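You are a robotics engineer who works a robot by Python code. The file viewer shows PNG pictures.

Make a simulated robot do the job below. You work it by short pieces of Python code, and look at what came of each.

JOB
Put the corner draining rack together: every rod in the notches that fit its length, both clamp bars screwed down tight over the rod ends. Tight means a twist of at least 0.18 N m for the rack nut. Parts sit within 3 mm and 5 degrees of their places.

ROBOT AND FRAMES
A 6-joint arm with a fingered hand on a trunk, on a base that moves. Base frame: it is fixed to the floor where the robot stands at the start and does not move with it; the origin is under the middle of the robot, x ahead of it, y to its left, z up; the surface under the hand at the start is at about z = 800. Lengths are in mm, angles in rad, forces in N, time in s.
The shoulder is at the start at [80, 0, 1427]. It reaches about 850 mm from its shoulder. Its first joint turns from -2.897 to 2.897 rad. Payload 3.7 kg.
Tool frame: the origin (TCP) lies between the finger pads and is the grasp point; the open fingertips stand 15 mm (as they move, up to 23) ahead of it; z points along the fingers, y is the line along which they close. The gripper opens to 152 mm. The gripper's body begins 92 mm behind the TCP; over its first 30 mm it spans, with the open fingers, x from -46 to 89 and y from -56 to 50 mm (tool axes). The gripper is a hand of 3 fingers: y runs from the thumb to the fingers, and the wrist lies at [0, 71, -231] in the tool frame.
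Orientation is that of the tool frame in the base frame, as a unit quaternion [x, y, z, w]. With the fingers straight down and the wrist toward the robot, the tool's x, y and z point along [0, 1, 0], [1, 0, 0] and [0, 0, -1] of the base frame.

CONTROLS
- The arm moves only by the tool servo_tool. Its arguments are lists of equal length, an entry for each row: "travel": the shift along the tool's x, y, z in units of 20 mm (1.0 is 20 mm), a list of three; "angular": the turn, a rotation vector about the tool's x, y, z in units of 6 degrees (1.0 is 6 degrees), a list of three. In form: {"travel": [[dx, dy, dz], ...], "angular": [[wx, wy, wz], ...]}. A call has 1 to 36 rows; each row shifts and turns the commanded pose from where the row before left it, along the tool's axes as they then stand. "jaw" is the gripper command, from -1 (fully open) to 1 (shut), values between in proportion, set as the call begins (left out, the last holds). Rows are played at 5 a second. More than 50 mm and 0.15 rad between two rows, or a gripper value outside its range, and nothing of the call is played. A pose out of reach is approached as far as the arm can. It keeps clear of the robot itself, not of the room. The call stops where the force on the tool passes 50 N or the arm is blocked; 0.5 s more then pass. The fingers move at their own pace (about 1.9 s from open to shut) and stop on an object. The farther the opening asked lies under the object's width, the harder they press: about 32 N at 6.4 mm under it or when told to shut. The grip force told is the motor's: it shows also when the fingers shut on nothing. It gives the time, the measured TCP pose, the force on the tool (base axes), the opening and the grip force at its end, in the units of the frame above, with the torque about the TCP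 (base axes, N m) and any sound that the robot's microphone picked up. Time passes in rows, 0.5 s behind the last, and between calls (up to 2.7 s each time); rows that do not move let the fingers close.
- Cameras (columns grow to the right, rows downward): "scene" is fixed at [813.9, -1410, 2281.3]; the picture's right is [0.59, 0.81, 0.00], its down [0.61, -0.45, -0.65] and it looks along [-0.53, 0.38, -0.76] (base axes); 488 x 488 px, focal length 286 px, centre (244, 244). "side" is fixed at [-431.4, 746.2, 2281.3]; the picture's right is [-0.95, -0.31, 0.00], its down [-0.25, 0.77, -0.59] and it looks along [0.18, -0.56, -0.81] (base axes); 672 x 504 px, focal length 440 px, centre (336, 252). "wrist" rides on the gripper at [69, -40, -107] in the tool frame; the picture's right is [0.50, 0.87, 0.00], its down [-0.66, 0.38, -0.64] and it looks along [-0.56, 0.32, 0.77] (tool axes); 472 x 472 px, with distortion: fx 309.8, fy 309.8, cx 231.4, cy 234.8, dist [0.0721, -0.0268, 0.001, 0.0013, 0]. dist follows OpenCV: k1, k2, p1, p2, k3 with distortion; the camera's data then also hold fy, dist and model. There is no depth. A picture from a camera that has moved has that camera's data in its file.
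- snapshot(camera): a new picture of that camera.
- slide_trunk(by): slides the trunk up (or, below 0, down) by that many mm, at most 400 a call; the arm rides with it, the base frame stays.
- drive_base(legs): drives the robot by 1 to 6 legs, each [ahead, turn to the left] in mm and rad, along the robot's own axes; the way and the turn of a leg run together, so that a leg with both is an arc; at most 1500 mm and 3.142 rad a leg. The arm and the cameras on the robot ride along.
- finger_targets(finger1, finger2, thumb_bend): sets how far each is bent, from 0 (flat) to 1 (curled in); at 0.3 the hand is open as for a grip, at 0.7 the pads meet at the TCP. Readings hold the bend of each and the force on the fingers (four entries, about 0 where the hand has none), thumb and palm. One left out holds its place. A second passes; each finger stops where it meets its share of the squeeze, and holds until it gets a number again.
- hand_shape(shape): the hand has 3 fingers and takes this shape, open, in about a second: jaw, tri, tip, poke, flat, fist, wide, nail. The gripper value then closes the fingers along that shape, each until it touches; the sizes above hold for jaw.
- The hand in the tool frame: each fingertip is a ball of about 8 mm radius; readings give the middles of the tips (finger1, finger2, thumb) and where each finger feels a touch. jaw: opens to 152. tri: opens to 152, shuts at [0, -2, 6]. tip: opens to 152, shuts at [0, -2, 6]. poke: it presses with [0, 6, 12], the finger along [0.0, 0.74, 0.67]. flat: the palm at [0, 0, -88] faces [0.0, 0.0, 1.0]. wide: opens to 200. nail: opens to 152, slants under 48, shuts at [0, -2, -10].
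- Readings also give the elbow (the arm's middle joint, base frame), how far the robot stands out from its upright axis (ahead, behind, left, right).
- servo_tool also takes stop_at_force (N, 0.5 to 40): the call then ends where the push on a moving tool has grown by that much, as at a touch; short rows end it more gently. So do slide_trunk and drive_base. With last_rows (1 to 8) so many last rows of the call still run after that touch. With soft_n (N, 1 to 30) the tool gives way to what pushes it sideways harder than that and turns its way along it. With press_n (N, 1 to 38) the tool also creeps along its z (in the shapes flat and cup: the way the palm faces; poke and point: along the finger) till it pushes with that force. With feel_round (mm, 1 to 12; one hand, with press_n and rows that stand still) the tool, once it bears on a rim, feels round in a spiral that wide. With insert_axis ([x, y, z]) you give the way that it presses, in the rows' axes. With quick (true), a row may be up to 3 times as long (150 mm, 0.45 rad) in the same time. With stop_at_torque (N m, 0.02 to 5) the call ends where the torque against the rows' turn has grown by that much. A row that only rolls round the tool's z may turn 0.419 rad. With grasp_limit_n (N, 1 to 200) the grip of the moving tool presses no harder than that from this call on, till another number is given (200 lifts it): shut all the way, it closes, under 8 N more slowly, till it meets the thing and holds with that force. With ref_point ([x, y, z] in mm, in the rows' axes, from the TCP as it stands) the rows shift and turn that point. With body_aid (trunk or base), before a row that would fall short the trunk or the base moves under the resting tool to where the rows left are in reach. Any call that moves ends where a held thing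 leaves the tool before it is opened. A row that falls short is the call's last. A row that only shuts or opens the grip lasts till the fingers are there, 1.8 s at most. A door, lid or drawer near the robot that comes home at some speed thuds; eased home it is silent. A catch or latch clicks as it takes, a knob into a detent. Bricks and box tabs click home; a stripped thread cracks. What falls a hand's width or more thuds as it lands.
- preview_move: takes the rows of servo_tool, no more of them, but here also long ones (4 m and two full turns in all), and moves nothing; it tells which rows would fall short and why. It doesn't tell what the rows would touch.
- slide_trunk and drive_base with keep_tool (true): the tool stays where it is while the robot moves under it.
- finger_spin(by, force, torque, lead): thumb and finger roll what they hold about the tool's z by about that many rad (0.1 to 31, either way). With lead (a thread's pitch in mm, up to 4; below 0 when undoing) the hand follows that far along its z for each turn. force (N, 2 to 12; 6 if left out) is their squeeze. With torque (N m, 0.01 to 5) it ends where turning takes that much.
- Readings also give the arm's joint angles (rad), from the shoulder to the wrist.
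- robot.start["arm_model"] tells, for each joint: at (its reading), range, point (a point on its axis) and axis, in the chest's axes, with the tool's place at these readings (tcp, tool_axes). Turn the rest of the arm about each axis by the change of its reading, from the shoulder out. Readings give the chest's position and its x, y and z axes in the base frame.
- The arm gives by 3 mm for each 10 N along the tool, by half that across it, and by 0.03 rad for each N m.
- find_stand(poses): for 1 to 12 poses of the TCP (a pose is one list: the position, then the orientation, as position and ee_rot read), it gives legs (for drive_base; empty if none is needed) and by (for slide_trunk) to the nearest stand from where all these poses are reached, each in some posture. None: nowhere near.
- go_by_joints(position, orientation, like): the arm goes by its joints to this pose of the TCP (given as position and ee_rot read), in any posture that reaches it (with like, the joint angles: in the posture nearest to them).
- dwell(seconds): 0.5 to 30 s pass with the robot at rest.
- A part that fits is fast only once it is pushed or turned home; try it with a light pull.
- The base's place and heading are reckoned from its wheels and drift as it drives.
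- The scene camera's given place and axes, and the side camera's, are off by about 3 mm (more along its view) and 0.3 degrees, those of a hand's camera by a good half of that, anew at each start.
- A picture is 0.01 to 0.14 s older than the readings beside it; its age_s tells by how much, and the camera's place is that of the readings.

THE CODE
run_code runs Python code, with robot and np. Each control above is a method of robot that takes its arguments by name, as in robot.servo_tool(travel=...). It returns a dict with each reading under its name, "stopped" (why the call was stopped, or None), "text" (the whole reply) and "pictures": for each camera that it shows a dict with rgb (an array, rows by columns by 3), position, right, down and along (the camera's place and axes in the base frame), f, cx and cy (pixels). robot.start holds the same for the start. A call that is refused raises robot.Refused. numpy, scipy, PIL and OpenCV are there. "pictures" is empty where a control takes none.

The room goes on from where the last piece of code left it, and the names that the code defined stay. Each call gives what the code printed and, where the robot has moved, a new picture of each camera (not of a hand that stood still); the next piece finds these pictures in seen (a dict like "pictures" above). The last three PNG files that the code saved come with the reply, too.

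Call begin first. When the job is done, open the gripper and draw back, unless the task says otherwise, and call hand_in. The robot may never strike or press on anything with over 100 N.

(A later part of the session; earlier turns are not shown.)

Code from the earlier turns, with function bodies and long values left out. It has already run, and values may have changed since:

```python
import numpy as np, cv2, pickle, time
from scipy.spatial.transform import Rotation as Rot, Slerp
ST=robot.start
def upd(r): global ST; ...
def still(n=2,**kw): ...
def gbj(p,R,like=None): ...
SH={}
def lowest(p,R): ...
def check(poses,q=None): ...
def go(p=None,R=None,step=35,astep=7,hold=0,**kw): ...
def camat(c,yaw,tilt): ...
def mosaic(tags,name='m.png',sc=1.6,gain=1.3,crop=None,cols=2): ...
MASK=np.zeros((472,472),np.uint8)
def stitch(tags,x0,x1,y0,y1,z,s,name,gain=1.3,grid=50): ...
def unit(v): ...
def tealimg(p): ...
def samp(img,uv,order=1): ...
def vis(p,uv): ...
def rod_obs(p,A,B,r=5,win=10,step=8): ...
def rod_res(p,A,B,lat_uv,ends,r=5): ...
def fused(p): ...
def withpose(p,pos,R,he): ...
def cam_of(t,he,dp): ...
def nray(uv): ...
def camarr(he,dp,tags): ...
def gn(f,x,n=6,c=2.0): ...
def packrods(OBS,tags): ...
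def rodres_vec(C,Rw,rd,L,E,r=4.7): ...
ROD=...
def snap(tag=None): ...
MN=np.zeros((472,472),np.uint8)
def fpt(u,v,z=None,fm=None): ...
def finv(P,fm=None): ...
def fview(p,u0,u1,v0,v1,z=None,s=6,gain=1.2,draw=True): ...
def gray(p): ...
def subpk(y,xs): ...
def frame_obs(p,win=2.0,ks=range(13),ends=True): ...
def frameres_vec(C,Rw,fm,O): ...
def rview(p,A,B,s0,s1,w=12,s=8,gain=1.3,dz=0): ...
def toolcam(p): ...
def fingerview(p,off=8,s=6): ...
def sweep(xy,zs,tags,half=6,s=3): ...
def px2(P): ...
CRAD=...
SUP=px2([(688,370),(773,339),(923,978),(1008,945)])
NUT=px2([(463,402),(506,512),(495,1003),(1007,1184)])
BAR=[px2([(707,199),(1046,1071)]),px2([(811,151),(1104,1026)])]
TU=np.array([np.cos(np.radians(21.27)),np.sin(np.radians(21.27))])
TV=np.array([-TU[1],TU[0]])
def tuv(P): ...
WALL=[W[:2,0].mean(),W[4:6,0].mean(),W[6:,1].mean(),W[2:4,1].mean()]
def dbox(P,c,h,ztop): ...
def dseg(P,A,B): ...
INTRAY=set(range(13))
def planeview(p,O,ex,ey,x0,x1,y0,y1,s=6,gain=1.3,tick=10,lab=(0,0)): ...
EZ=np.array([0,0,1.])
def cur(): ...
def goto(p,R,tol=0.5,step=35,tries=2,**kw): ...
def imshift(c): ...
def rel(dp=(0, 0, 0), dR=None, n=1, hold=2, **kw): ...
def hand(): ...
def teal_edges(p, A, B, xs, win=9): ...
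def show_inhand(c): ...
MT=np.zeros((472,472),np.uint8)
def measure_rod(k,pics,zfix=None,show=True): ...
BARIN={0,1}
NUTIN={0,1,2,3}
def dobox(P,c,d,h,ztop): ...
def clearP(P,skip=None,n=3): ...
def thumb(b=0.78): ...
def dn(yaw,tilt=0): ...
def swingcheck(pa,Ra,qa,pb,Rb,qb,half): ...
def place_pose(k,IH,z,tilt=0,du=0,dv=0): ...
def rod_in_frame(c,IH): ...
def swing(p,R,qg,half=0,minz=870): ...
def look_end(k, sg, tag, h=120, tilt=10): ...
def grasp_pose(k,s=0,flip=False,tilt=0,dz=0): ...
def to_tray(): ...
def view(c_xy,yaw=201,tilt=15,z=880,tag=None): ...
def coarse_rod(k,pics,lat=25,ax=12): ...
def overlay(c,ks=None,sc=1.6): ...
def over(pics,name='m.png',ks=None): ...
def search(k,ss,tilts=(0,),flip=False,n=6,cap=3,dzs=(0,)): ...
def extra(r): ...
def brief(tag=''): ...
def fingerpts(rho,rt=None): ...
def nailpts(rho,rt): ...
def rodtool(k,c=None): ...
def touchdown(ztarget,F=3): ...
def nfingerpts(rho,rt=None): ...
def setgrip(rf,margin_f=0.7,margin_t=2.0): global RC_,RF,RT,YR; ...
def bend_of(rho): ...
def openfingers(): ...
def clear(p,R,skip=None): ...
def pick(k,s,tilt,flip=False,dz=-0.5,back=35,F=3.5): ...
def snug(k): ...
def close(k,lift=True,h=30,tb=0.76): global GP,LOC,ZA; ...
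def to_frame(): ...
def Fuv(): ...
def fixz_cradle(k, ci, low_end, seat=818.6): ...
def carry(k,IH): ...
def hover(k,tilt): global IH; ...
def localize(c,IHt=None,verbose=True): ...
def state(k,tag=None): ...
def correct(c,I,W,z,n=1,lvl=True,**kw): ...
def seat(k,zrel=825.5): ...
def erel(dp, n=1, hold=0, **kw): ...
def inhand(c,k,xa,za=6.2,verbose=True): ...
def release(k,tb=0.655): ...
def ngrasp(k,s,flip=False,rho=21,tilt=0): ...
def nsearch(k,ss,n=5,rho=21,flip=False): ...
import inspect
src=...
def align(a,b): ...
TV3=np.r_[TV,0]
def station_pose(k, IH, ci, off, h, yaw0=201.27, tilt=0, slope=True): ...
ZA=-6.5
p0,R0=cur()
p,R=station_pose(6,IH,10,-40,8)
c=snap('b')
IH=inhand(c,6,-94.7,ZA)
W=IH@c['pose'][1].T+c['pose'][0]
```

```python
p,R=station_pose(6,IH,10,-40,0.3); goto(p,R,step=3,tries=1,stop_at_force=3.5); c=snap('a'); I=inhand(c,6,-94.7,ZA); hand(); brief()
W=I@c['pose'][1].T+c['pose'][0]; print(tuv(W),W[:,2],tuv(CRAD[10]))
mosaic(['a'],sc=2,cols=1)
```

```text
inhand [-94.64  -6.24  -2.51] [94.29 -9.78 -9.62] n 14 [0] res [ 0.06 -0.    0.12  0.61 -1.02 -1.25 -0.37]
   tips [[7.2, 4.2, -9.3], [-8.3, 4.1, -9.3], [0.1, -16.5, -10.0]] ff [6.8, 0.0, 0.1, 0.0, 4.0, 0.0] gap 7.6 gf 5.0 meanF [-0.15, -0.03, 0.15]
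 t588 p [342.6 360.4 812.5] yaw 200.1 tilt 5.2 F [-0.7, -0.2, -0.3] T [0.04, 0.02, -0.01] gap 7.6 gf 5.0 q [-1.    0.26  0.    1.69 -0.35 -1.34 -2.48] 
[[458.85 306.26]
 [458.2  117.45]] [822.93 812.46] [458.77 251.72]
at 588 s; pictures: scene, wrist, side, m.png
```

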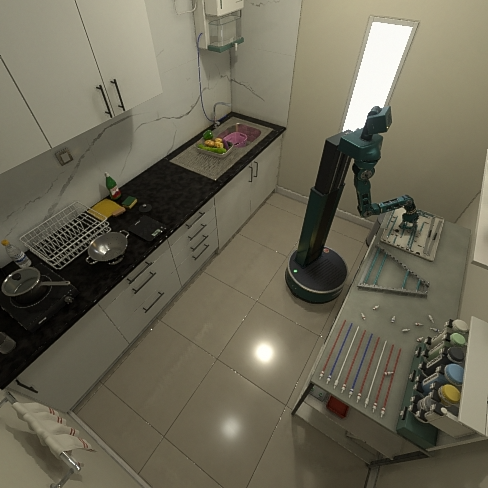

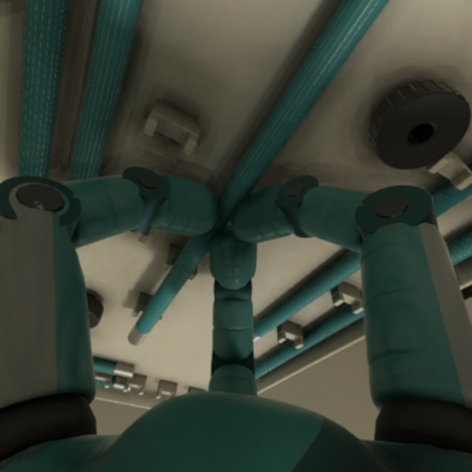

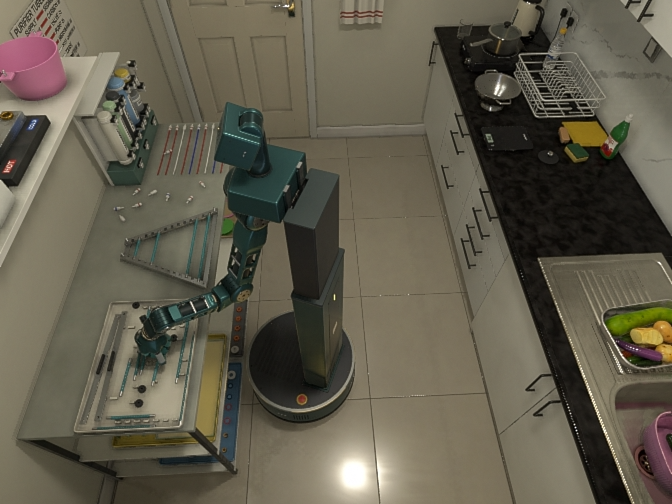

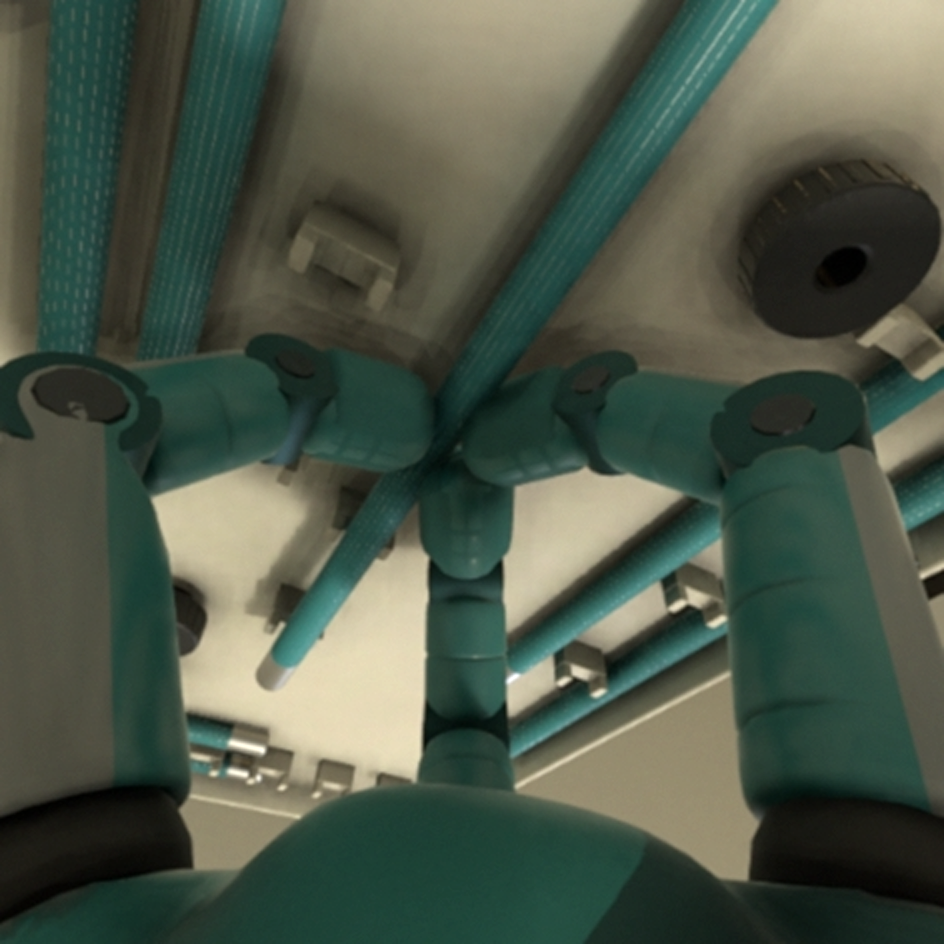

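```python
rel((0,0,-0.8),hold=1)
r=still(4,jaw=0.66); extra(r); hand()
erel((0,0,12),n=2); erel((0,0,45),n=2,hold=1)
ROD[6]=W.copy(); fixz_cradle(6,10,1)
upd(robot.hand_shape(shape='tip')); still(1,grasp_limit_n=10); openfingers(); hand()
c1=snap('a'); c1['mask']=MT
m=ROD[6].mean(0)
c2=view(m[:2]+TV*-60+TU*30,z=865,tag='b')
measure_rod(6,[c1,c2]); fixz_cradle(6,10,1); over([c1,c2])
search(6,[-6,-3,0,3,6],tilts=(0,5,-5))
```

```text
>> touch: [[2.0, 1.8, -4.9], -, [0.4, -10.9, -6.7]]
   tips [[17.8, 11.1, -10.1], [-18.8, 11.0, -9.6], [0.3, -21.5, -10.5]] ff [0.0, 0.0, 0.0, 0.0, 0.0, 0.1] gap 26.6 gf 0.1 meanF [-0.08, -0.05, 0.58]
z [822.31 810.13]
   tips [[53.0, 30.2, 11.6], [-52.6, 29.9, 11.6], [-0.8, -54.7, 13.6]] ff [0.0, 0.1, 0.0, 0.0, 0.0, 0.0] gap 84.0 gf 0.0 meanF [0.17, -0.08, -0.18]
rod 6 moved [ 0.14  0.83 -0.   -2.39 -0.01 -0.  ] uv [459.28 306.98 455.97 118.3 ] n [(10, []), (7, [])] rms 0.06
z [822.38 810.14]
6 (6.9, 0, 0, 0, [(6.9, 'cr10'), (15.4, 'cr13'), (15.5, 'cr14')])
6 (4.8, -3, 0, 0, [(4.8, 'cr10'), (12.4, 'cr13'), (18.5, 'cr14')])
6 (9.1, 3, 0, 0, [(9.1, 'cr10'), (12.5, 'cr14'), (14.2, 'nut2')])
6 (9.5, 6, 0, 0, [(9.5, 'cr14'), (11.3, 'cr10'), (11.7, 'nut2')])
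6 (6.7, 0, 5, 0, [(6.7, 'cr10'), (15.5, 'nut2'), (15.6, 'cr13')])
6 (7.1, 0, -5, 0, [(7.1, 'cr10'), (15.3, 'cr13'), (15.5, 'cr14')])
at 595 s; pictures: scene, wrist, side, m.png
```

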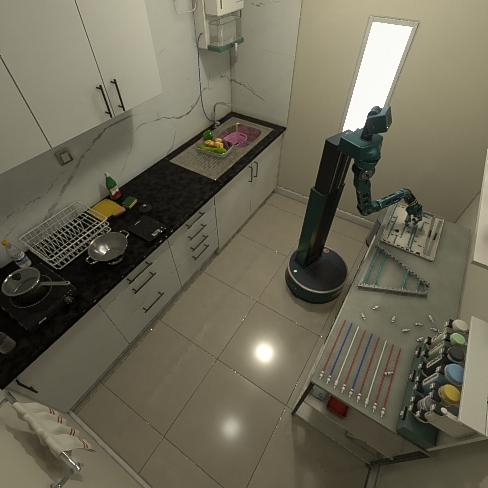

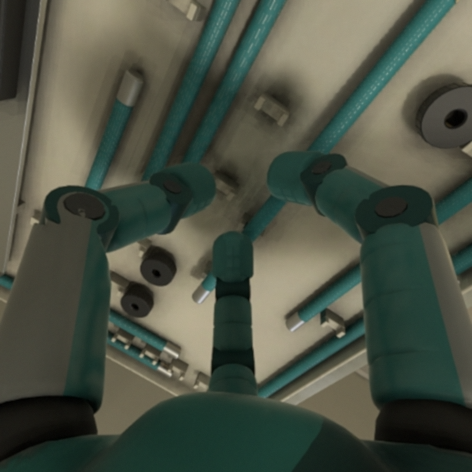

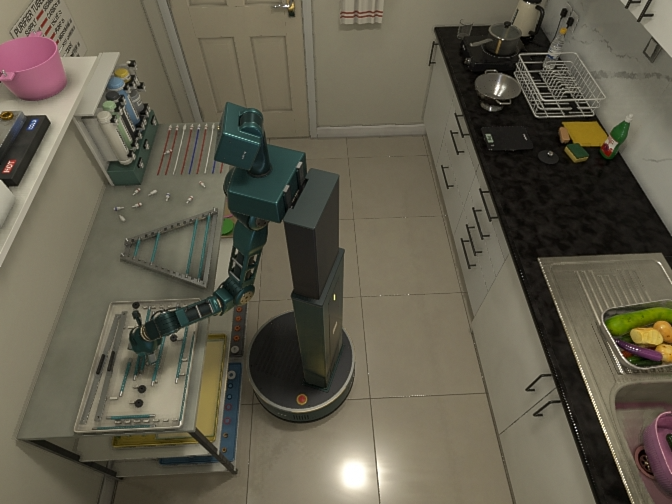

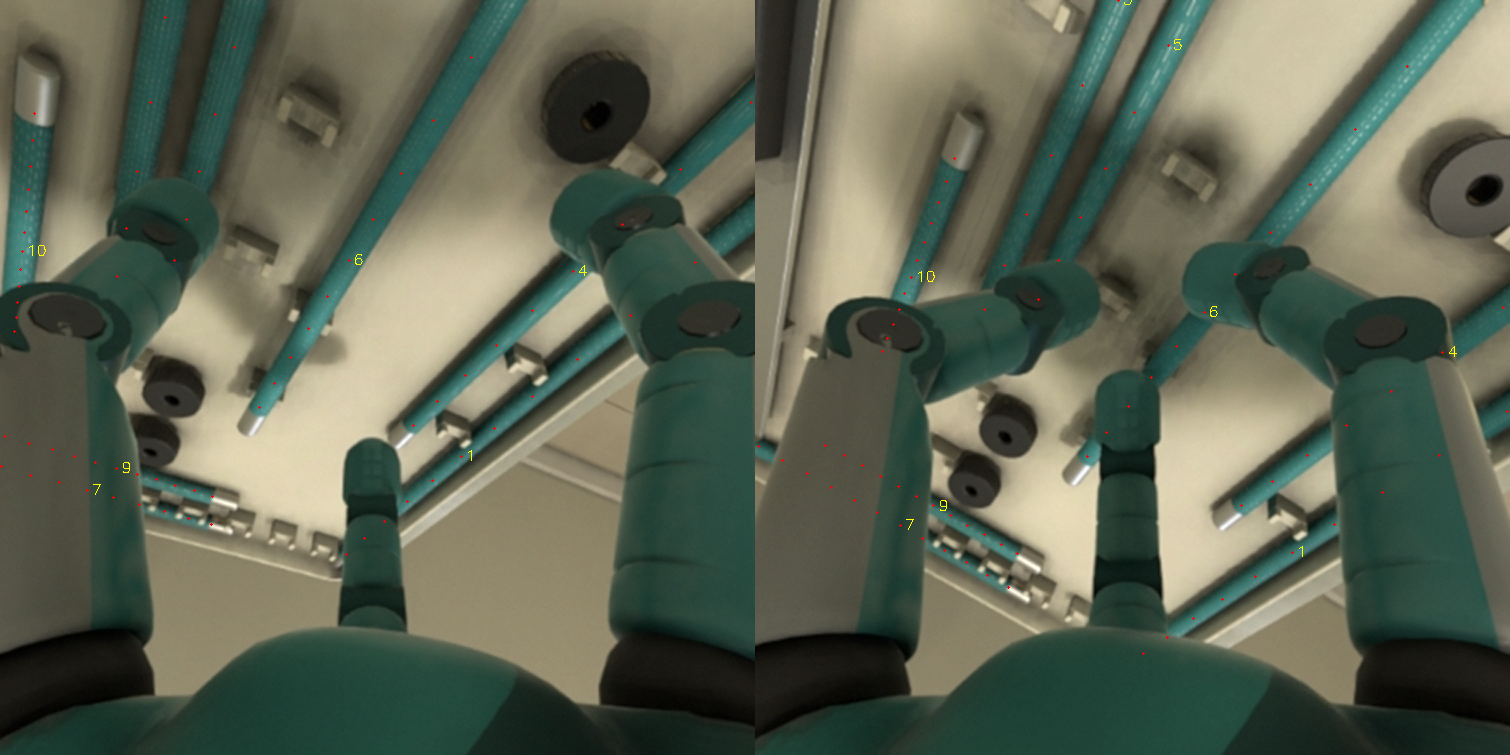

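```python
c1['mask']=MASK; measure_rod(6,[c1,c2]); fixz_cradle(6,10,1)
YA=0.8; YS=2
openfingers(); hand()
if pick(6,0,0,dz=0): snug(6); IH=close(6,tb=0.73,h=24)
mosaic(['p1','p2'])
```

```text
rod 6 moved [-0.04  0.16 -0.   -0.06  0.16 -0.  ] uv [459.3  307.14 455.97 118.47] n [(20, [0]), (7, [])] rms 0.07
z [822.39 810.14]
   tips [[18.8, 10.6, 6.0], [-18.7, 11.2, 6.1], [0.3, -18.1, 6.0]] ff [0.1, 0.0, 0.0, 0.1, 0.0, 0.1] gap 19.8 gf 0.1 meanF [-0.13, 0.02, -0.06]
[(6.7, 'cr10'), (15.2, 'cr13'), (15.7, 'cr14')]
down t601 p [346.3 363.8 822.2] yaw 200.2 tilt 4.1 F [0.5, -0.1, 0.0] T [-0.01, 0.01, 0.0] gap 20.0 gf 0.1 q [-1.    0.29  0.    1.69 -0.36 -1.38 -2.5 ] 
err [-0.05  1.04 -0.11] rod in tool [-93.53  -2.22   6.44  95.57  -2.58   5.19]
snug 2.1010949683290825
  >> touch: [[18.3, 5.2, 5.9], [-19.9, 5.2, 6.6], [0.8, -5.3, 6.4]]
   tips [[18.8, 10.6, 6.0], [-18.7, 11.2, 6.1], [-0.1, -11.1, 6.8]] ff [3.3, 3.1, 0.0, 0.1, 6.4, 0.1] gap 14.3 gf 6.5 meanF [0.0, -0.15, 0.09]
expected in hand [-93.3   -0.46   7.91  95.8   -0.75   6.55]
inhand [-93.3   -0.72   7.43] [95.8  -0.61  7.18] n 15 [0] res [ 0.   -0.    0.01  0.1  -0.73 -0.05  0.01]
  >> touch: [[18.7, 5.7, 7.2], [-19.1, 4.9, 5.6], [0.2, -5.4, 5.8]]
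   tips [[18.8, 10.6, 6.0], [-18.7, 11.2, 6.1], [-0.1, -11.1, 6.8]] ff [3.1, 3.2, 0.0, 0.0, 6.1, 0.0] gap 14.2 gf 6.3 meanF [0.16, 0.09, -0.91]
inhand [-93.32  -0.63   6.09] [95.76 -0.86  8.4 ] n 15 [0] res [-0.02 -0.   -0.05 -0.01 -0.77  0.41 -0.02]
at 605 s; pictures: scene, wrist, side, m.png
```

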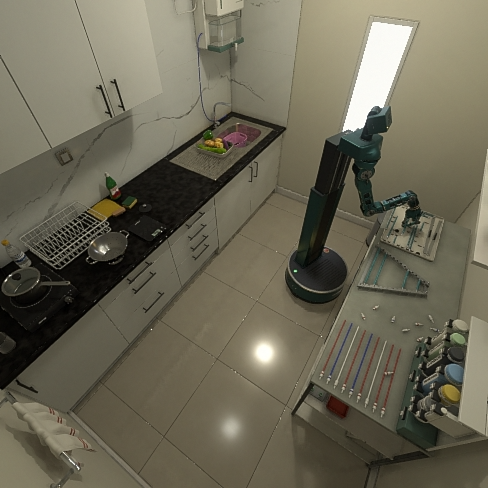

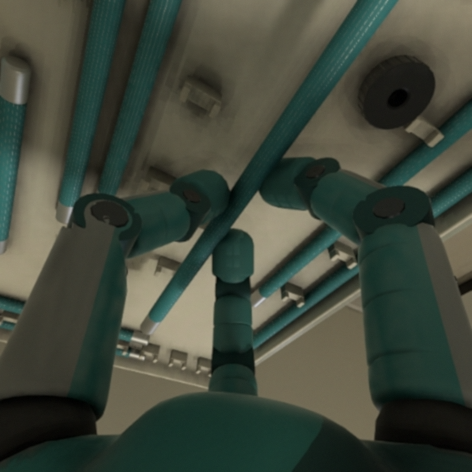

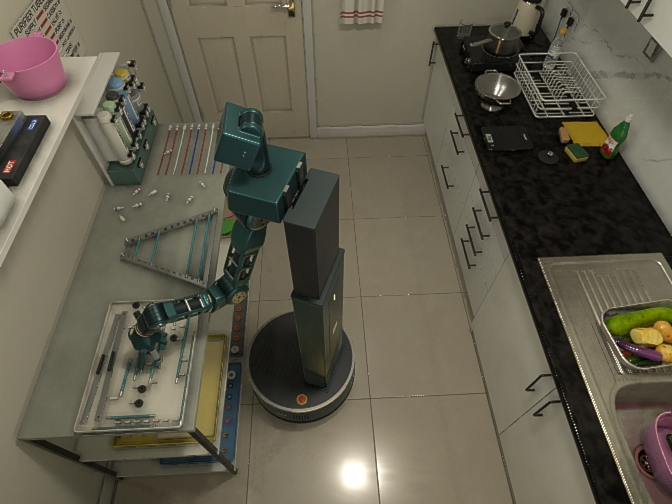

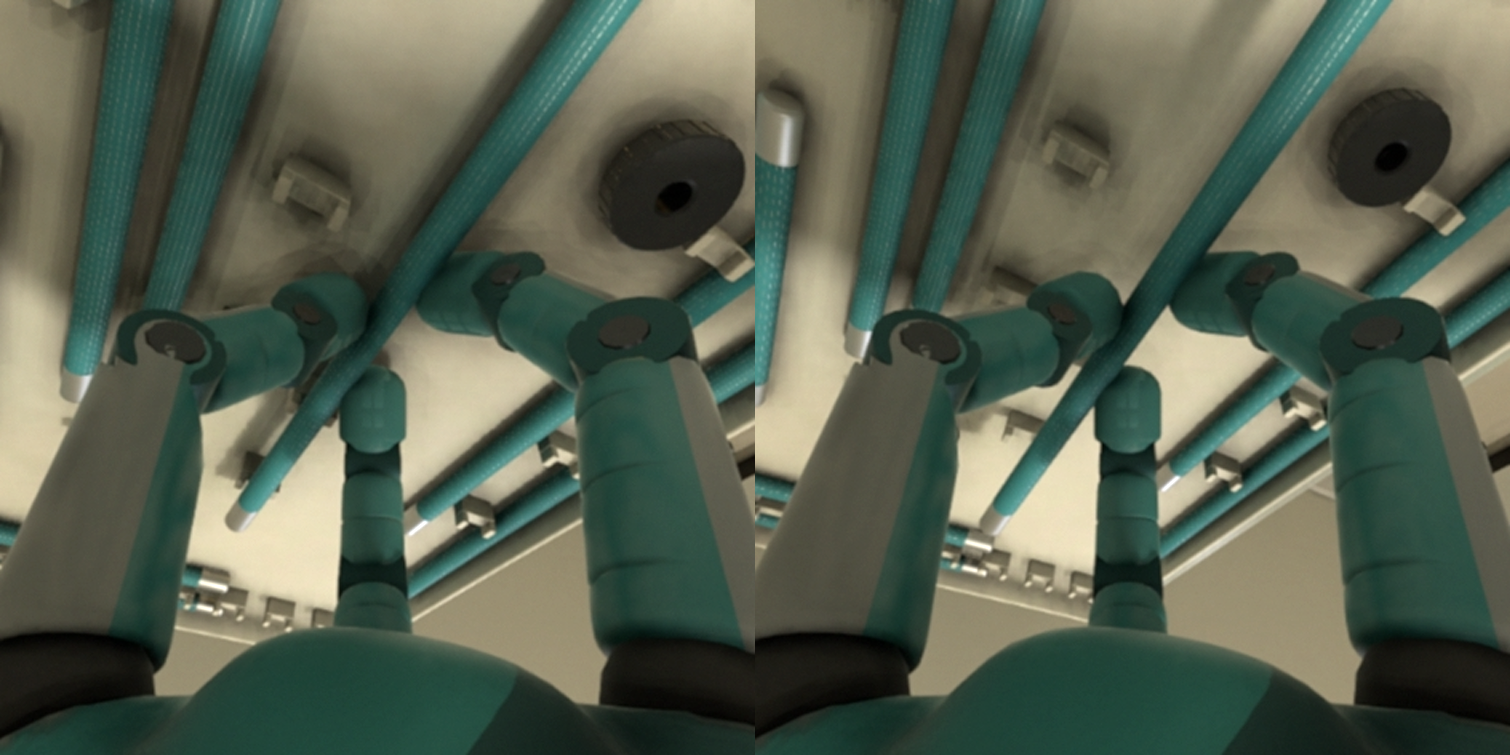

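```python
carry(6,IH); hover(6,5); mosaic(['p0','p1'])
```

```text
>> touch: [[18.7, 5.6, 6.7], [-18.6, 5.5, 6.0], [0.4, -5.6, 5.7]]
  >> touch: [[19.2, 5.3, 6.9], [-18.4, 4.7, 6.1], [-0.2, -4.8, 6.1]]
   tips [[18.8, 10.6, 6.0], [-18.7, 11.2, 6.1], [-0.1, -11.1, 6.8]] ff [3.0, 2.9, 0.0, 0.1, 5.8, 0.0] gap 13.8 gf 5.7 meanF [0.16, 0.09, -0.91]
inhand [-93.32  -0.31   6.07] [95.76 -1.23  8.43] n 15 [0] res [-0.02 -0.   -0.05 -0.01 -0.78  0.42 -0.1 ]
inhand [-93.32  -0.33   6.05] [95.76 -1.22  8.44] n 15 [0] res [-0.02 -0.   -0.05 -0.01 -0.78  0.42 -0.09]
in frame [  0.38  94.43 837.28   1.05 -94.67 836.63]
 t620 p [566.9 -56.  843.4] yaw 201.2 tilt 4.9 F [0.2, 0.0, -0.5] T [-0.02, 0.01, 0.0] gap 13.8 gf 6.0 q [ 0.21  0.38  0.    1.61  0.4  -1.31  2.59]
at 620 s; pictures: scene, wrist, side, m.png
```

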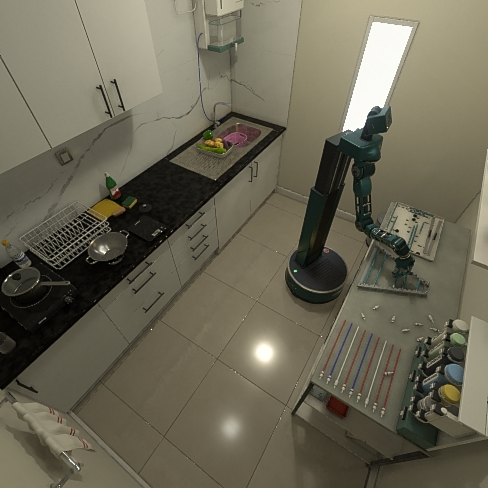

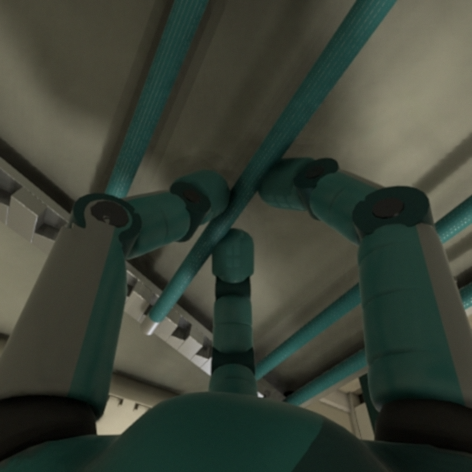

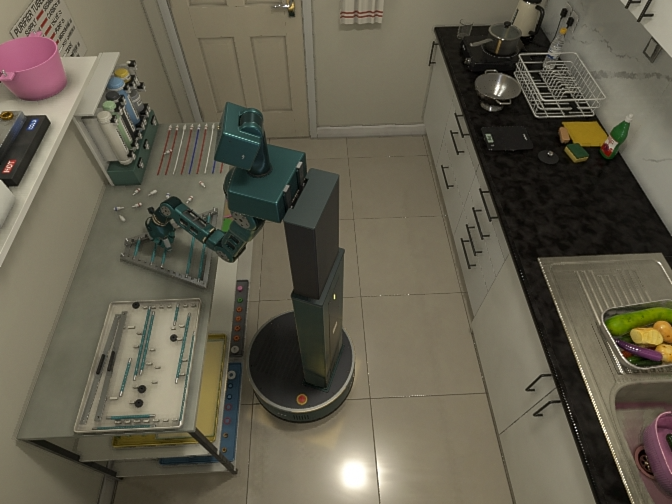

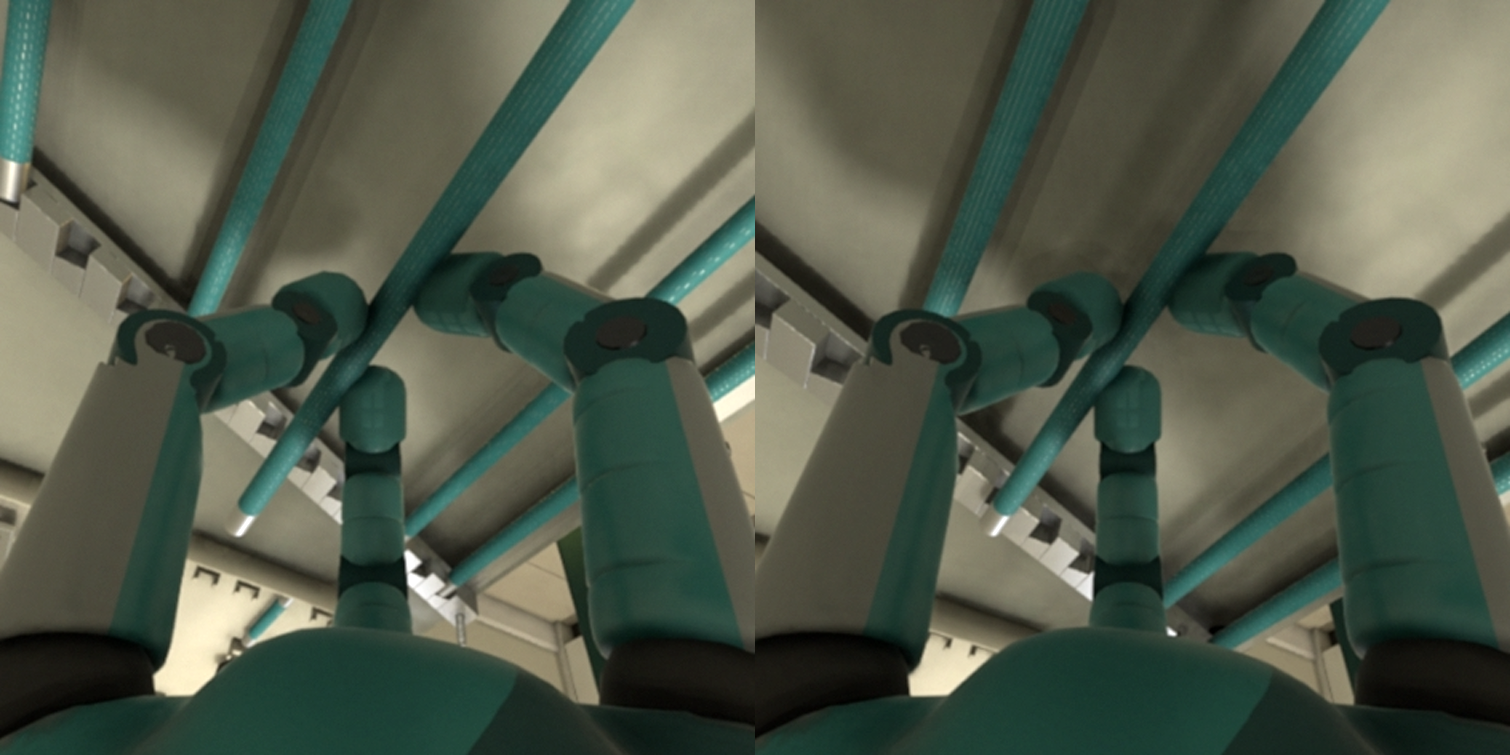

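```python
ok=seat(6,824.5); print(ok)
if ok:
    release(6); look_end(6,1,'a'); look_end(6,-1,'b'); mosaic(['p1','a','b'],sc=1.3,cols=3)
else: mosaic(['p0','p1'])
```

```text
rod ends u [0.37 1.06] v mid -0.12 z [837.24 836.66] inhand [-0.31  6.08 -1.24  8.41]
  >> touch: [[19.4, 4.9, 7.1], [-19.3, 5.3, 5.5], [-0.1, -4.8, 6.1]]
  rod ends u [-0.48 -1.53] v mid 0.44 z [836.05 835.44] inhand [-0.33  6.07 -1.24  8.42]
  >> touch: [[19.0, 4.1, 6.9], [-19.2, 5.2, 5.9], [0.3, -4.0, 6.0]]
  rod ends u [-0.76 -0.22] v mid 0.11 z [834.   833.35] inhand [-0.33  6.1  -1.25  8.39]
  >> touch: [[18.9, 5.4, 6.8], [-19.4, 5.5, 6.1], [-0.2, -5.0, 6.2]]
  rod ends u [0.07 0.56] v mid -0.53 z [825.65 825.  ] inhand [-0.32  6.02 -1.22  8.47]
   tips [[18.8, 10.6, 6.0], [-18.7, 11.2, 6.1], [-0.1, -11.1, 6.8]] ff [3.1, 2.9, 0.0, 0.0, 5.9, 0.1] gap 13.8 gf 5.6 meanF [0.21, -0.5, -0.54]
True
  >> touch: [[18.1, 3.7, 7.9], -, -]
   tips [[19.0, 11.7, 5.9], [-17.6, 9.9, 5.6], [-0.1, -18.9, 7.1]] ff [0.0, 0.0, 0.0, 0.1, 0.0, 0.0] gap 20.4 gf 0.2 meanF [-1.16, -0.41, -0.1]
at 631 s; pictures: scene, wrist, side, m.png
```

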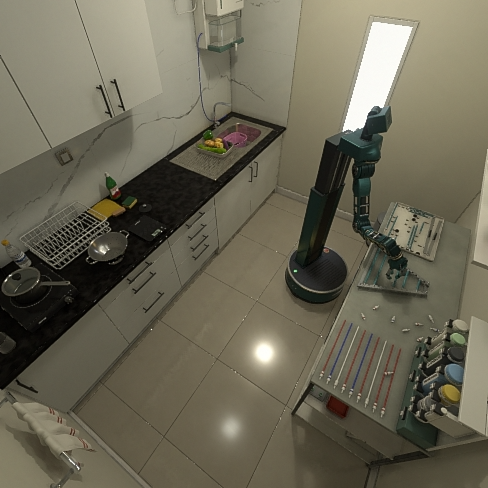

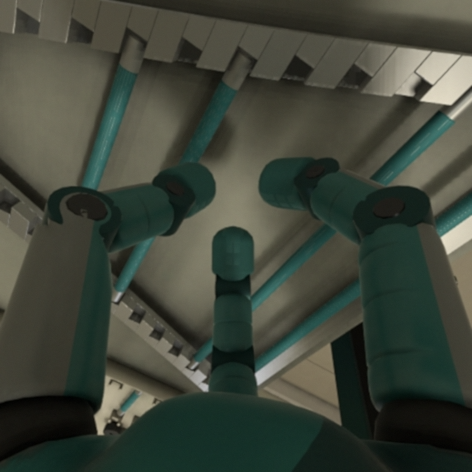

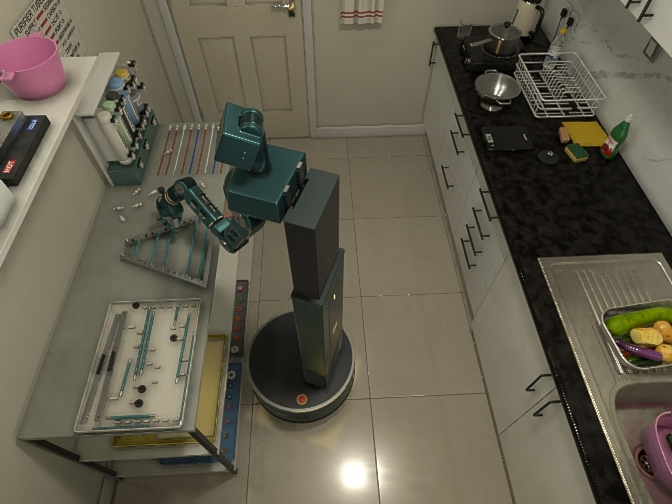

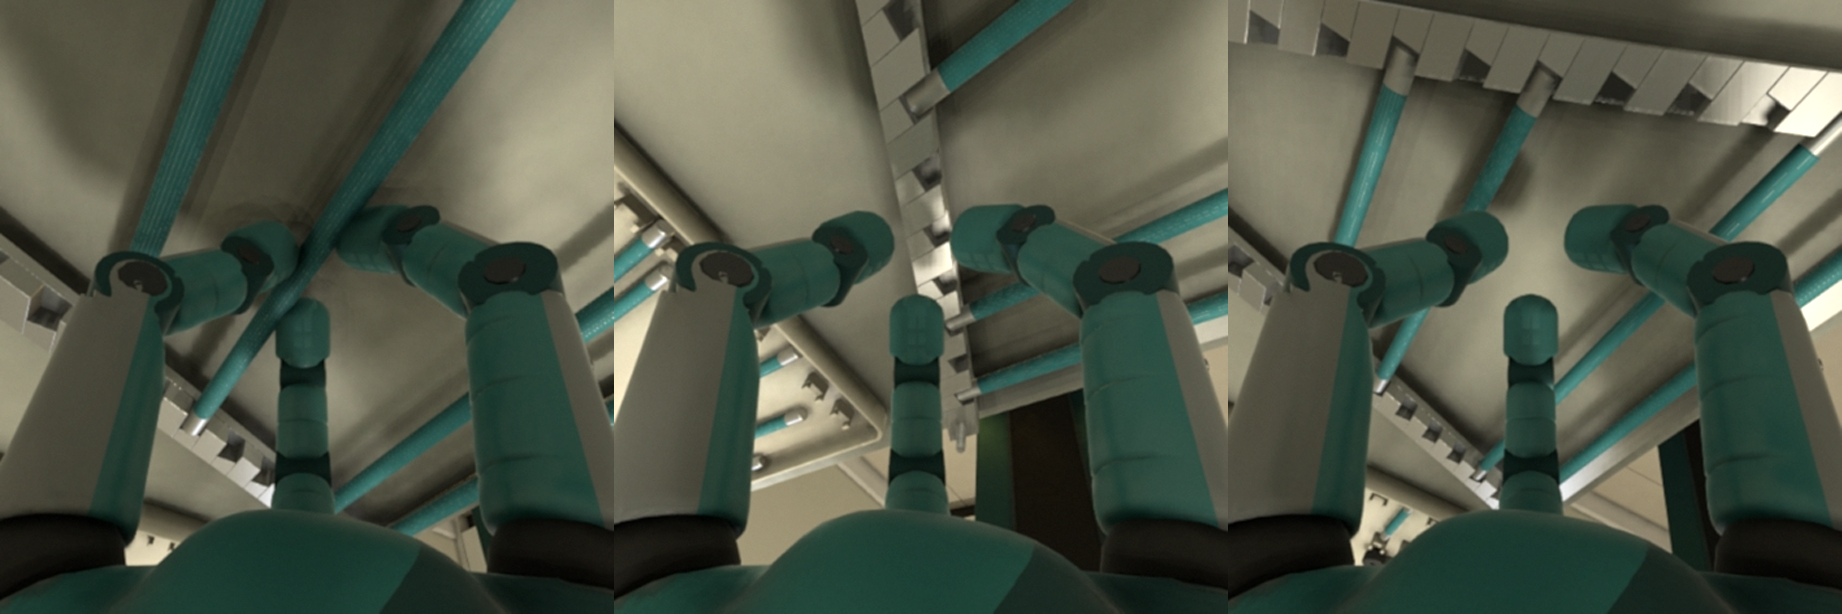

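```python
to_tray()
from PIL import Image, ImageDraw
def traymap(name='map.png',extra_pts=None,s=2.2):
    W,H=int(500*s),int(370*s); im=Image.new('RGB',(W,H),'white'); d=ImageDraw.Draw(im)
    f=lambda u,v:((470-v)*s,(695-u)*s)
    d.rectangle([f(WALL[1],WALL[3]),f(WALL[0],WALL[2])],outline='gray',width=5)
    for u in range(350,700,50): d.line([f(u,470),f(u,-30)],fill=(225,225,255)); d.text(f(u,468),str(u),fill='blue')
    for v in range(0,470,50): d.line([f(695,v),f(325,v)],fill=(225,225,255)); d.text(f(338,v),str(v),fill='blue')
    for i,(u,v) in enumerate(tuv(CRAD)): d.rectangle([f(u+9,v+3),f(u-9,v-3)],fill='orange'); d.text(f(u+3,v-4),str(i),fill='black')
    for i,(u,v) in enumerate(tuv(SUP)): d.rectangle([f(u+12,v+4),f(u-12,v-4)],fill='pink')
    for i in NUTIN: u,v=tuv(NUT[i]); d.ellipse([f(u+13,v+13),f(u-13,v-13)],fill='black'); d.text(f(u+2,v+2),str(i),fill='white')
    for i in BARIN: a,b=tuv(BAR[i]); e=unit(b-a); m=(a+b)/2; d.line([f(*(m-198*e)),f(*(m+198*e))],fill=(170,170,170),width=int(21*s)); d.line([f(*(m-33*e)),f(*(m+33*e))],fill='black',width=int(9*s))
    for k in INTRAY: a,b=tuv(ROD[k]); e=unit(b-a); d.line([f(*(a-16*e)),f(*(b+16*e))],fill='teal',width=int(10*s)); d.text(f(*((a+b)/2+[2,2])),str(k),fill='yellow')
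    if extra_pts is not None:
        for u,v in tuv(extra_pts): x,y=f(u,v); d.ellipse([x-8*s,y-8*s,x+8*s,y+8*s],outline='red')
    im.save(name)
traymap()
for k in (4,12,3,5,10,9,1,7):
    for fl in (False,True): print('flip',fl); nsearch(k,np.arange(-30,31,3),n=2,flip=fl)
```

```text
flip False
4 (-4.8, np.int64(-3), [(-4.1, 'rod1'), (1.1, 'cr12'), (1.3, 'wall0')])
4 (-4.9, np.int64(0), [(-4.2, 'rod1'), (1.3, 'wall0'), (3.4, 'cr12')])
flip True
4 (-8.899999999999999, np.int64(21), [(-8.2, 'wall0'), (-7.3, 'rod1'), (-3.6, 'nut2')])
4 (-9.1, np.int64(12), [(-8.4, 'wall0'), (-7.4, 'nut2'), (-7.3, 'rod1')])
flip False
12 (-4.8, np.int64(15), [(-4.1, 'wall2'), (-4.0, 'cr21'), (7.5, 'cr22')])
12 (-6.2, np.int64(12), [(-5.5, 'cr21'), (-1.4, 'wall2'), (9.8, 'rod4')])
flip True
12 (-0.29999999999999993, np.int64(18), [(0.4, 'rod4'), (1.1, 'cr22'), (7.8, 'cr19')])
12 (-0.29999999999999993, np.int64(21), [(0.4, 'rod4'), (3.7, 'cr22'), (6.3, 'cr19')])
flip False
3 (-10.0, np.int64(0), [(-9.3, 'rod5'), (-1.4, 'cr14'), (11.0, 'cr15')])
3 (-10.0, np.int64(-3), [(-9.3, 'rod5'), (-0.7, 'cr14'), (8.0, 'cr15')])
flip True
3 (-10.1, np.int64(15), [(-9.4, 'rod5'), (-8.1, 'cr15'), (-3.0, 'cr16')])
3 (-10.2, np.int64(12), [(-9.5, 'cr15'), (-9.4, 'rod5'), (-5.3, 'cr16')])
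flip False
5 (-10.1, np.int64(3), [(-9.4, 'cr14'), (-9.4, 'rod3'), (10.8, 'cr15')])
5 (-10.1, np.int64(6), [(-9.4, 'rod3'), (-8.6, 'cr14'), (13.8, 'cr15')])
flip True
5 (-10.0, np.int64(0), [(-9.3, 'rod3'), (-7.6, 'cr16'), (0.6, 'cr15')])
5 (-10.0, np.int64(-3), [(-9.3, 'rod3'), (-6.3, 'cr16'), (-0.9, 'cr15')])
flip False
10 (-4.4, np.int64(-27), [(-3.7, 'rod3'), (-3.6, 'bar0'), (11.3, 'rod5')])
10 (-4.6, np.int64(-18), [(-3.9, 'rod3'), (-3.4, 'bar0'), (7.5, 'cr8')])
flip True
10 (1.7, np.int64(24), [(2.4, 'rod3'), (2.5, 'sup0'), (3.1, 'cr8')])
10 (-0.6, np.int64(27), [(0.1, 'cr8'), (0.3, 'sup0'), (5.2, 'rod3')])
flip False
9 (-8.0, np.int64(18), [(-7.3, 'rod7'), (-6.2, 'wall3'), (-6.0, 'nut0')])
9 (-8.1, np.int64(15), [(-7.4, 'rod7'), (-6.2, 'wall3'), (-6.1, 'cr5')])
flip True
9 (-10.299999999999999, np.int64(-3), [(-9.6, 'cr4'), (-8.6, 'cr6'), (-5.0, 'cr5')])
9 (-10.299999999999999, np.int64(-6), [(-9.6, 'cr6'), (-8.2, 'cr4'), (-4.9, 'cr5')])
flip False
1 (-7.5, np.int64(0), [(-6.8, 'wall0'), (-6.0, 'rod4'), (-5.6, 'cr11')])
1 (-7.5, np.int64(-3), [(-6.8, 'wall0'), (-6.0, 'rod4'), (-2.6, 'cr11')])
flip True
1 (-8.6, np.int64(0), [(-7.9, 'wall0'), (-7.6, 'cr11'), (-2.4, 'rod4')])
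1 (-8.6, np.int64(-3), [(-7.9, 'wall0'), (-4.6, 'cr11'), (-2.4, 'rod4')])
flip False
7 (-9.2, np.int64(-9), [(-8.5, 'cr4'), (-8.5, 'wall3'), (-7.8, 'cr6')])
7 (-9.2, np.int64(21), [(-8.5, 'wall3'), (-8.1, 'cr5'), (-6.0, 'cr6')])
flip True
7 (-9.2, np.int64(0), [(-8.5, 'wall3'), (-7.8, 'cr5'), (-6.5, 'rod9')])
7 (-9.2, np.int64(-3), [(-8.5, 'wall3'), (-6.5, 'rod9'), (-4.8, 'cr5')])
at 643 s; pictures: scene, wrist, side, map.png
```

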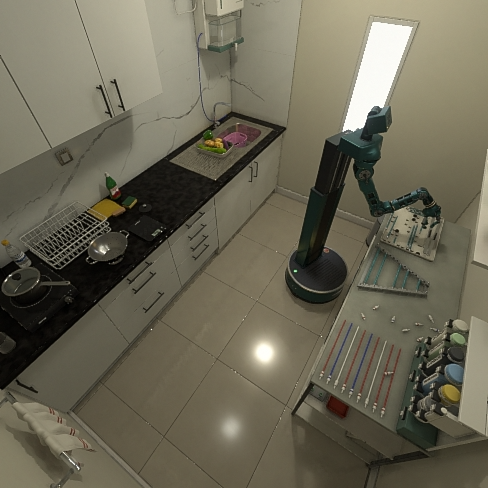

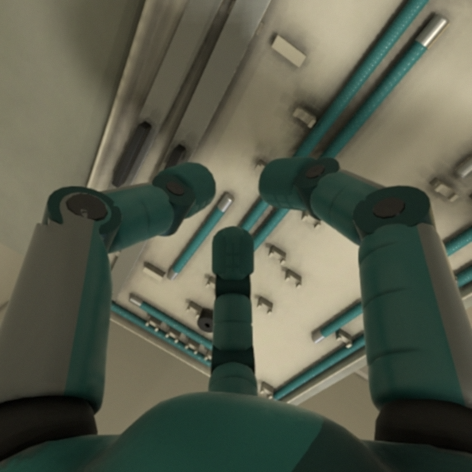

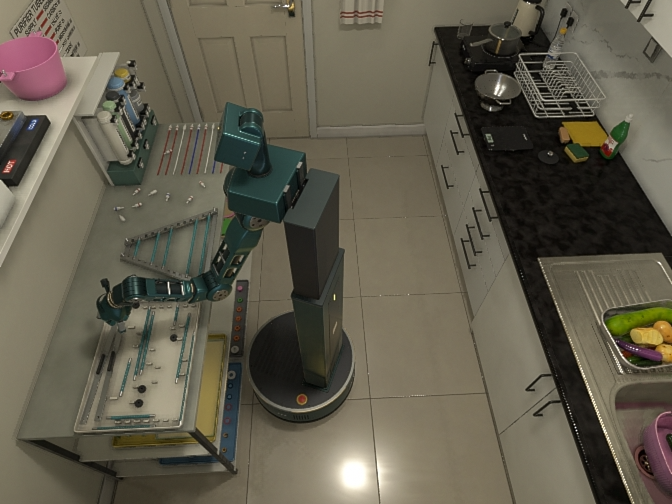

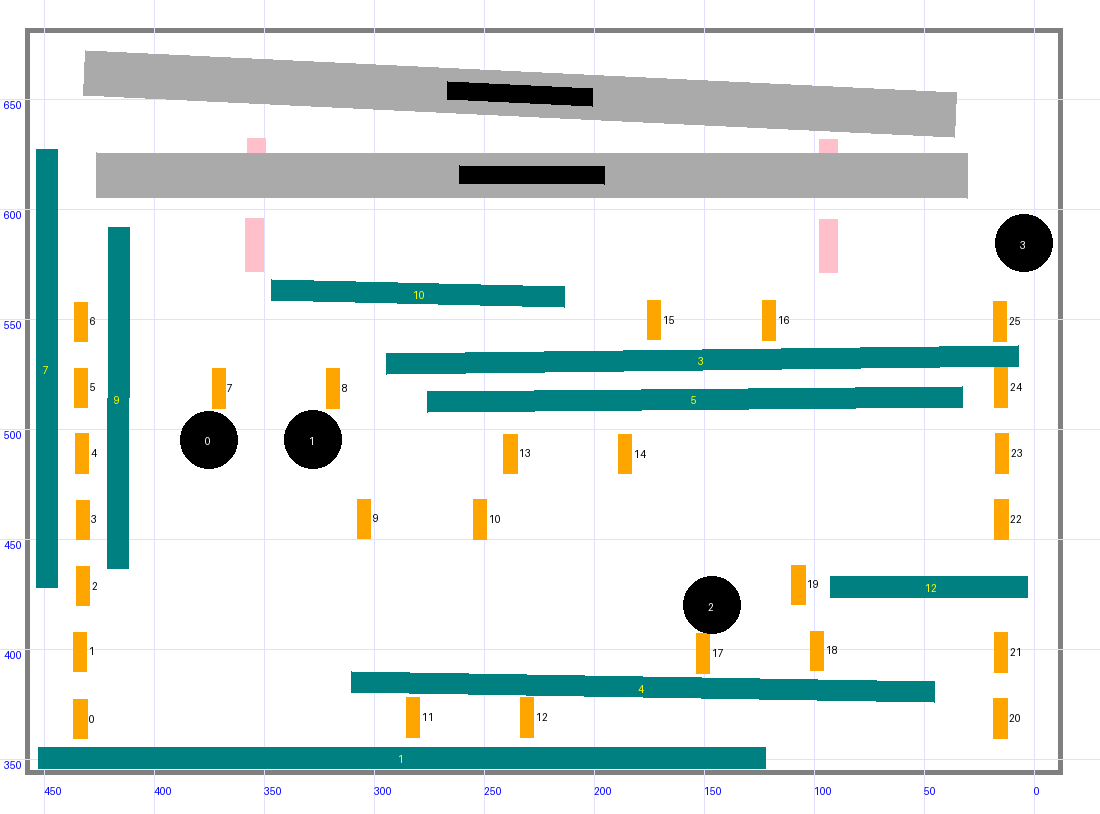

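```python
def nailhover(k,s,flip=False,rho=17.5,shift=0,h=22):
    p,R=ngrasp(k,s,flip,rho); p=p-R[:,1]*shift
    goto(p+[0,0,70],R,tries=1)
    if ST['shape']!='nail' or ST['fingertips'][2][2]>0: upd(robot.hand_shape(shape='nail'))
    jw=1-2*(2*(rho-8))/152; still(6,jaw=jw); hand()
    c1=snap('a'); c1['mask']=MN
    goto(p+[0,0,h],R,step=15); c2=snap('b'); c2['mask']=MN
    measure_rod(k,[c1,c2]); over([c1,c2])
    p,R=ngrasp(k,s,flip,rho); p=p-R[:,1]*shift; print(clearP(np.vstack([nfingerpts(r_) for r_ in (rho,13)])@R.T+p,k)); return p,R
print(ST['shape'])
goto([330,330,920],dn(201,0),tries=1)
p,R=nailhover(4,0,shift=1)
```

```text
fingers
   tips [[16.1, 8.8, -9.5], [-15.0, 9.2, -10.1], [0.1, -18.1, -10.4]] ff [0.0, 0.0, 0.0, 0.1, 0.1, 0.1] gap 19.1 gf 0.0 meanF [0.0, -0.02, -0.07]
rod 4 moved [ 0.21 -0.55 -0.04 -0.45 -0.79 -0.01] uv [384.79 293.79 380.04  60.74] n [(14, [0]), (15, [0])] rms 0.12
[(-1.8, 'rod1'), (4.1, 'wall0'), (5.4, 'cr12')]
at 652 s; pictures: scene, wrist, side, m.png
```

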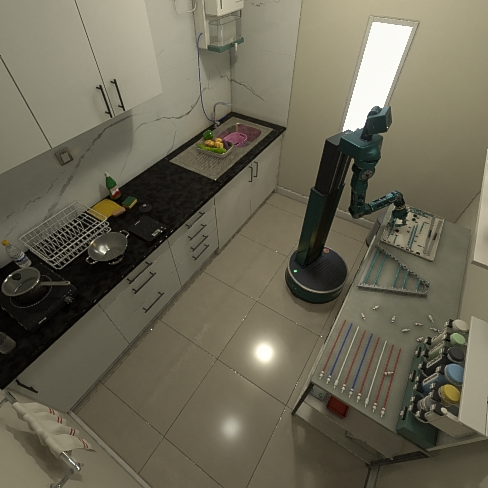

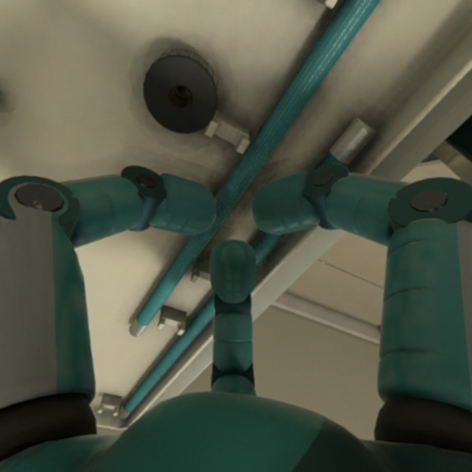

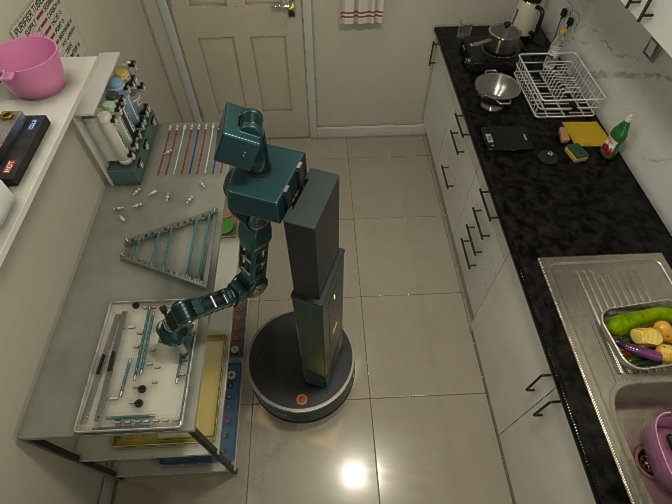

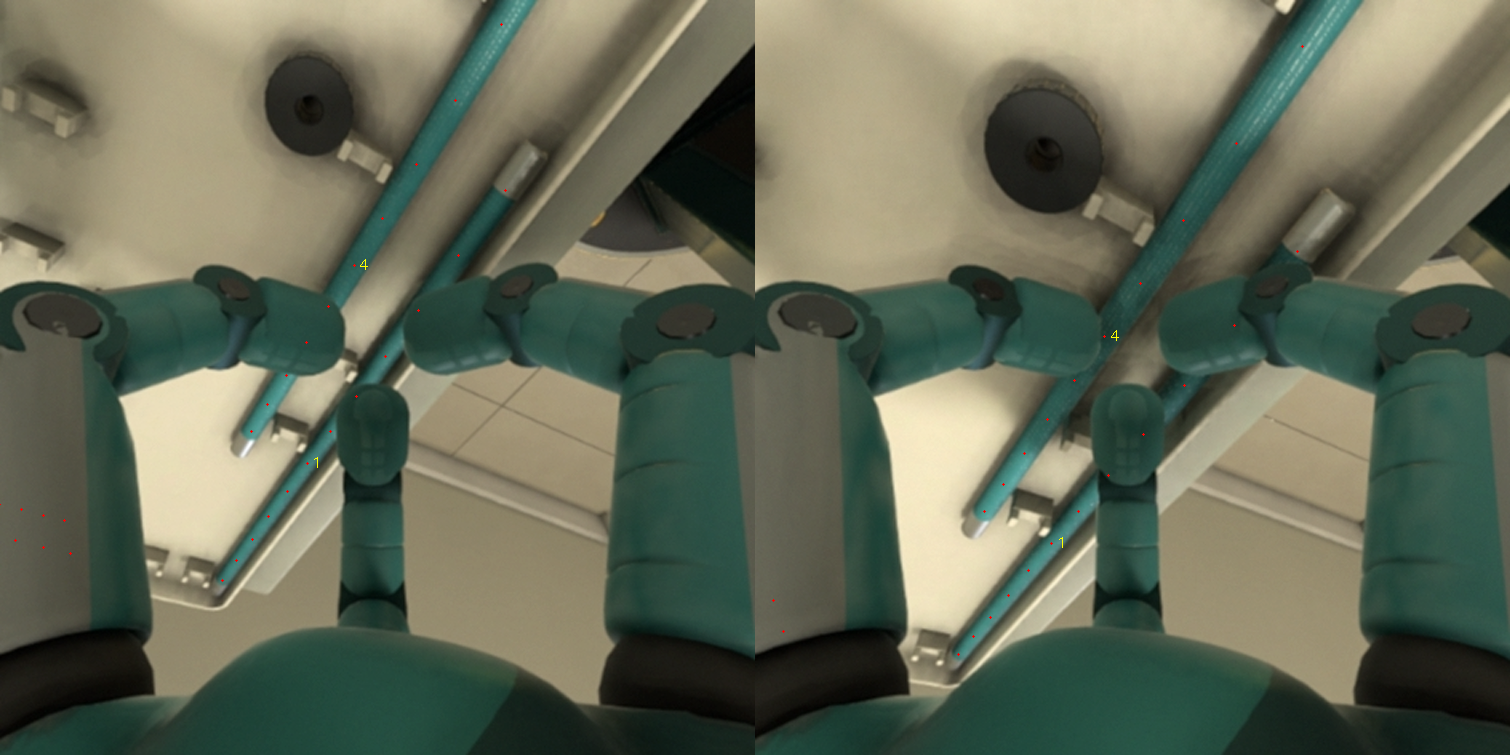

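```python
def naildown(k,p,R):
    goto(p+[0,0,9],R,step=8); print(rodtool(k))
    goto(p+[0,0,1],R,step=3,tries=1,stop_at_force=3.5); brief()
    r=still(4,press_n=3); extra(r); hand(); c=snap('a'); print('pose z',c['pose'][0][2],'rod',rodtool(k,c))
naildown(4,p,R); mosaic(['a'],sc=2,cols=1)
```

```text
[-117.1    -3.03    2.2   116.     -2.82    2.42]
 t655 p [288.6 303.4 804.7] yaw 200.2 tilt 0.2 F [-0.7, -0.6, 0.2] T [0.0, 0.02, 0.02] gap 19.1 gf 0.2 q [-1.09  0.08  0.    1.91 -0.45 -1.45 -2.47] 
  >> touch: [[34.3, 27.2, -9.0], [-16.3, 9.0, -1.9], -]
  >> touch: [[34.3, 27.2, -9.0], [-16.3, 9.0, -1.9], -]
   tips [[15.0, 8.9, -9.8], [-15.4, 8.8, -10.0], [0.1, -18.1, -10.4]] ff [1.8, 0.7, 0.0, 0.0, 0.2, 0.1] gap 19.2 gf 0.0 meanF [0.52, 0.04, 1.57]
pose z 802.5304205189665 rod [-115.89   -1.95   -6.6   117.2    -1.5    -6.8 ]
at 656 s; pictures: scene, wrist, side, m.png
```

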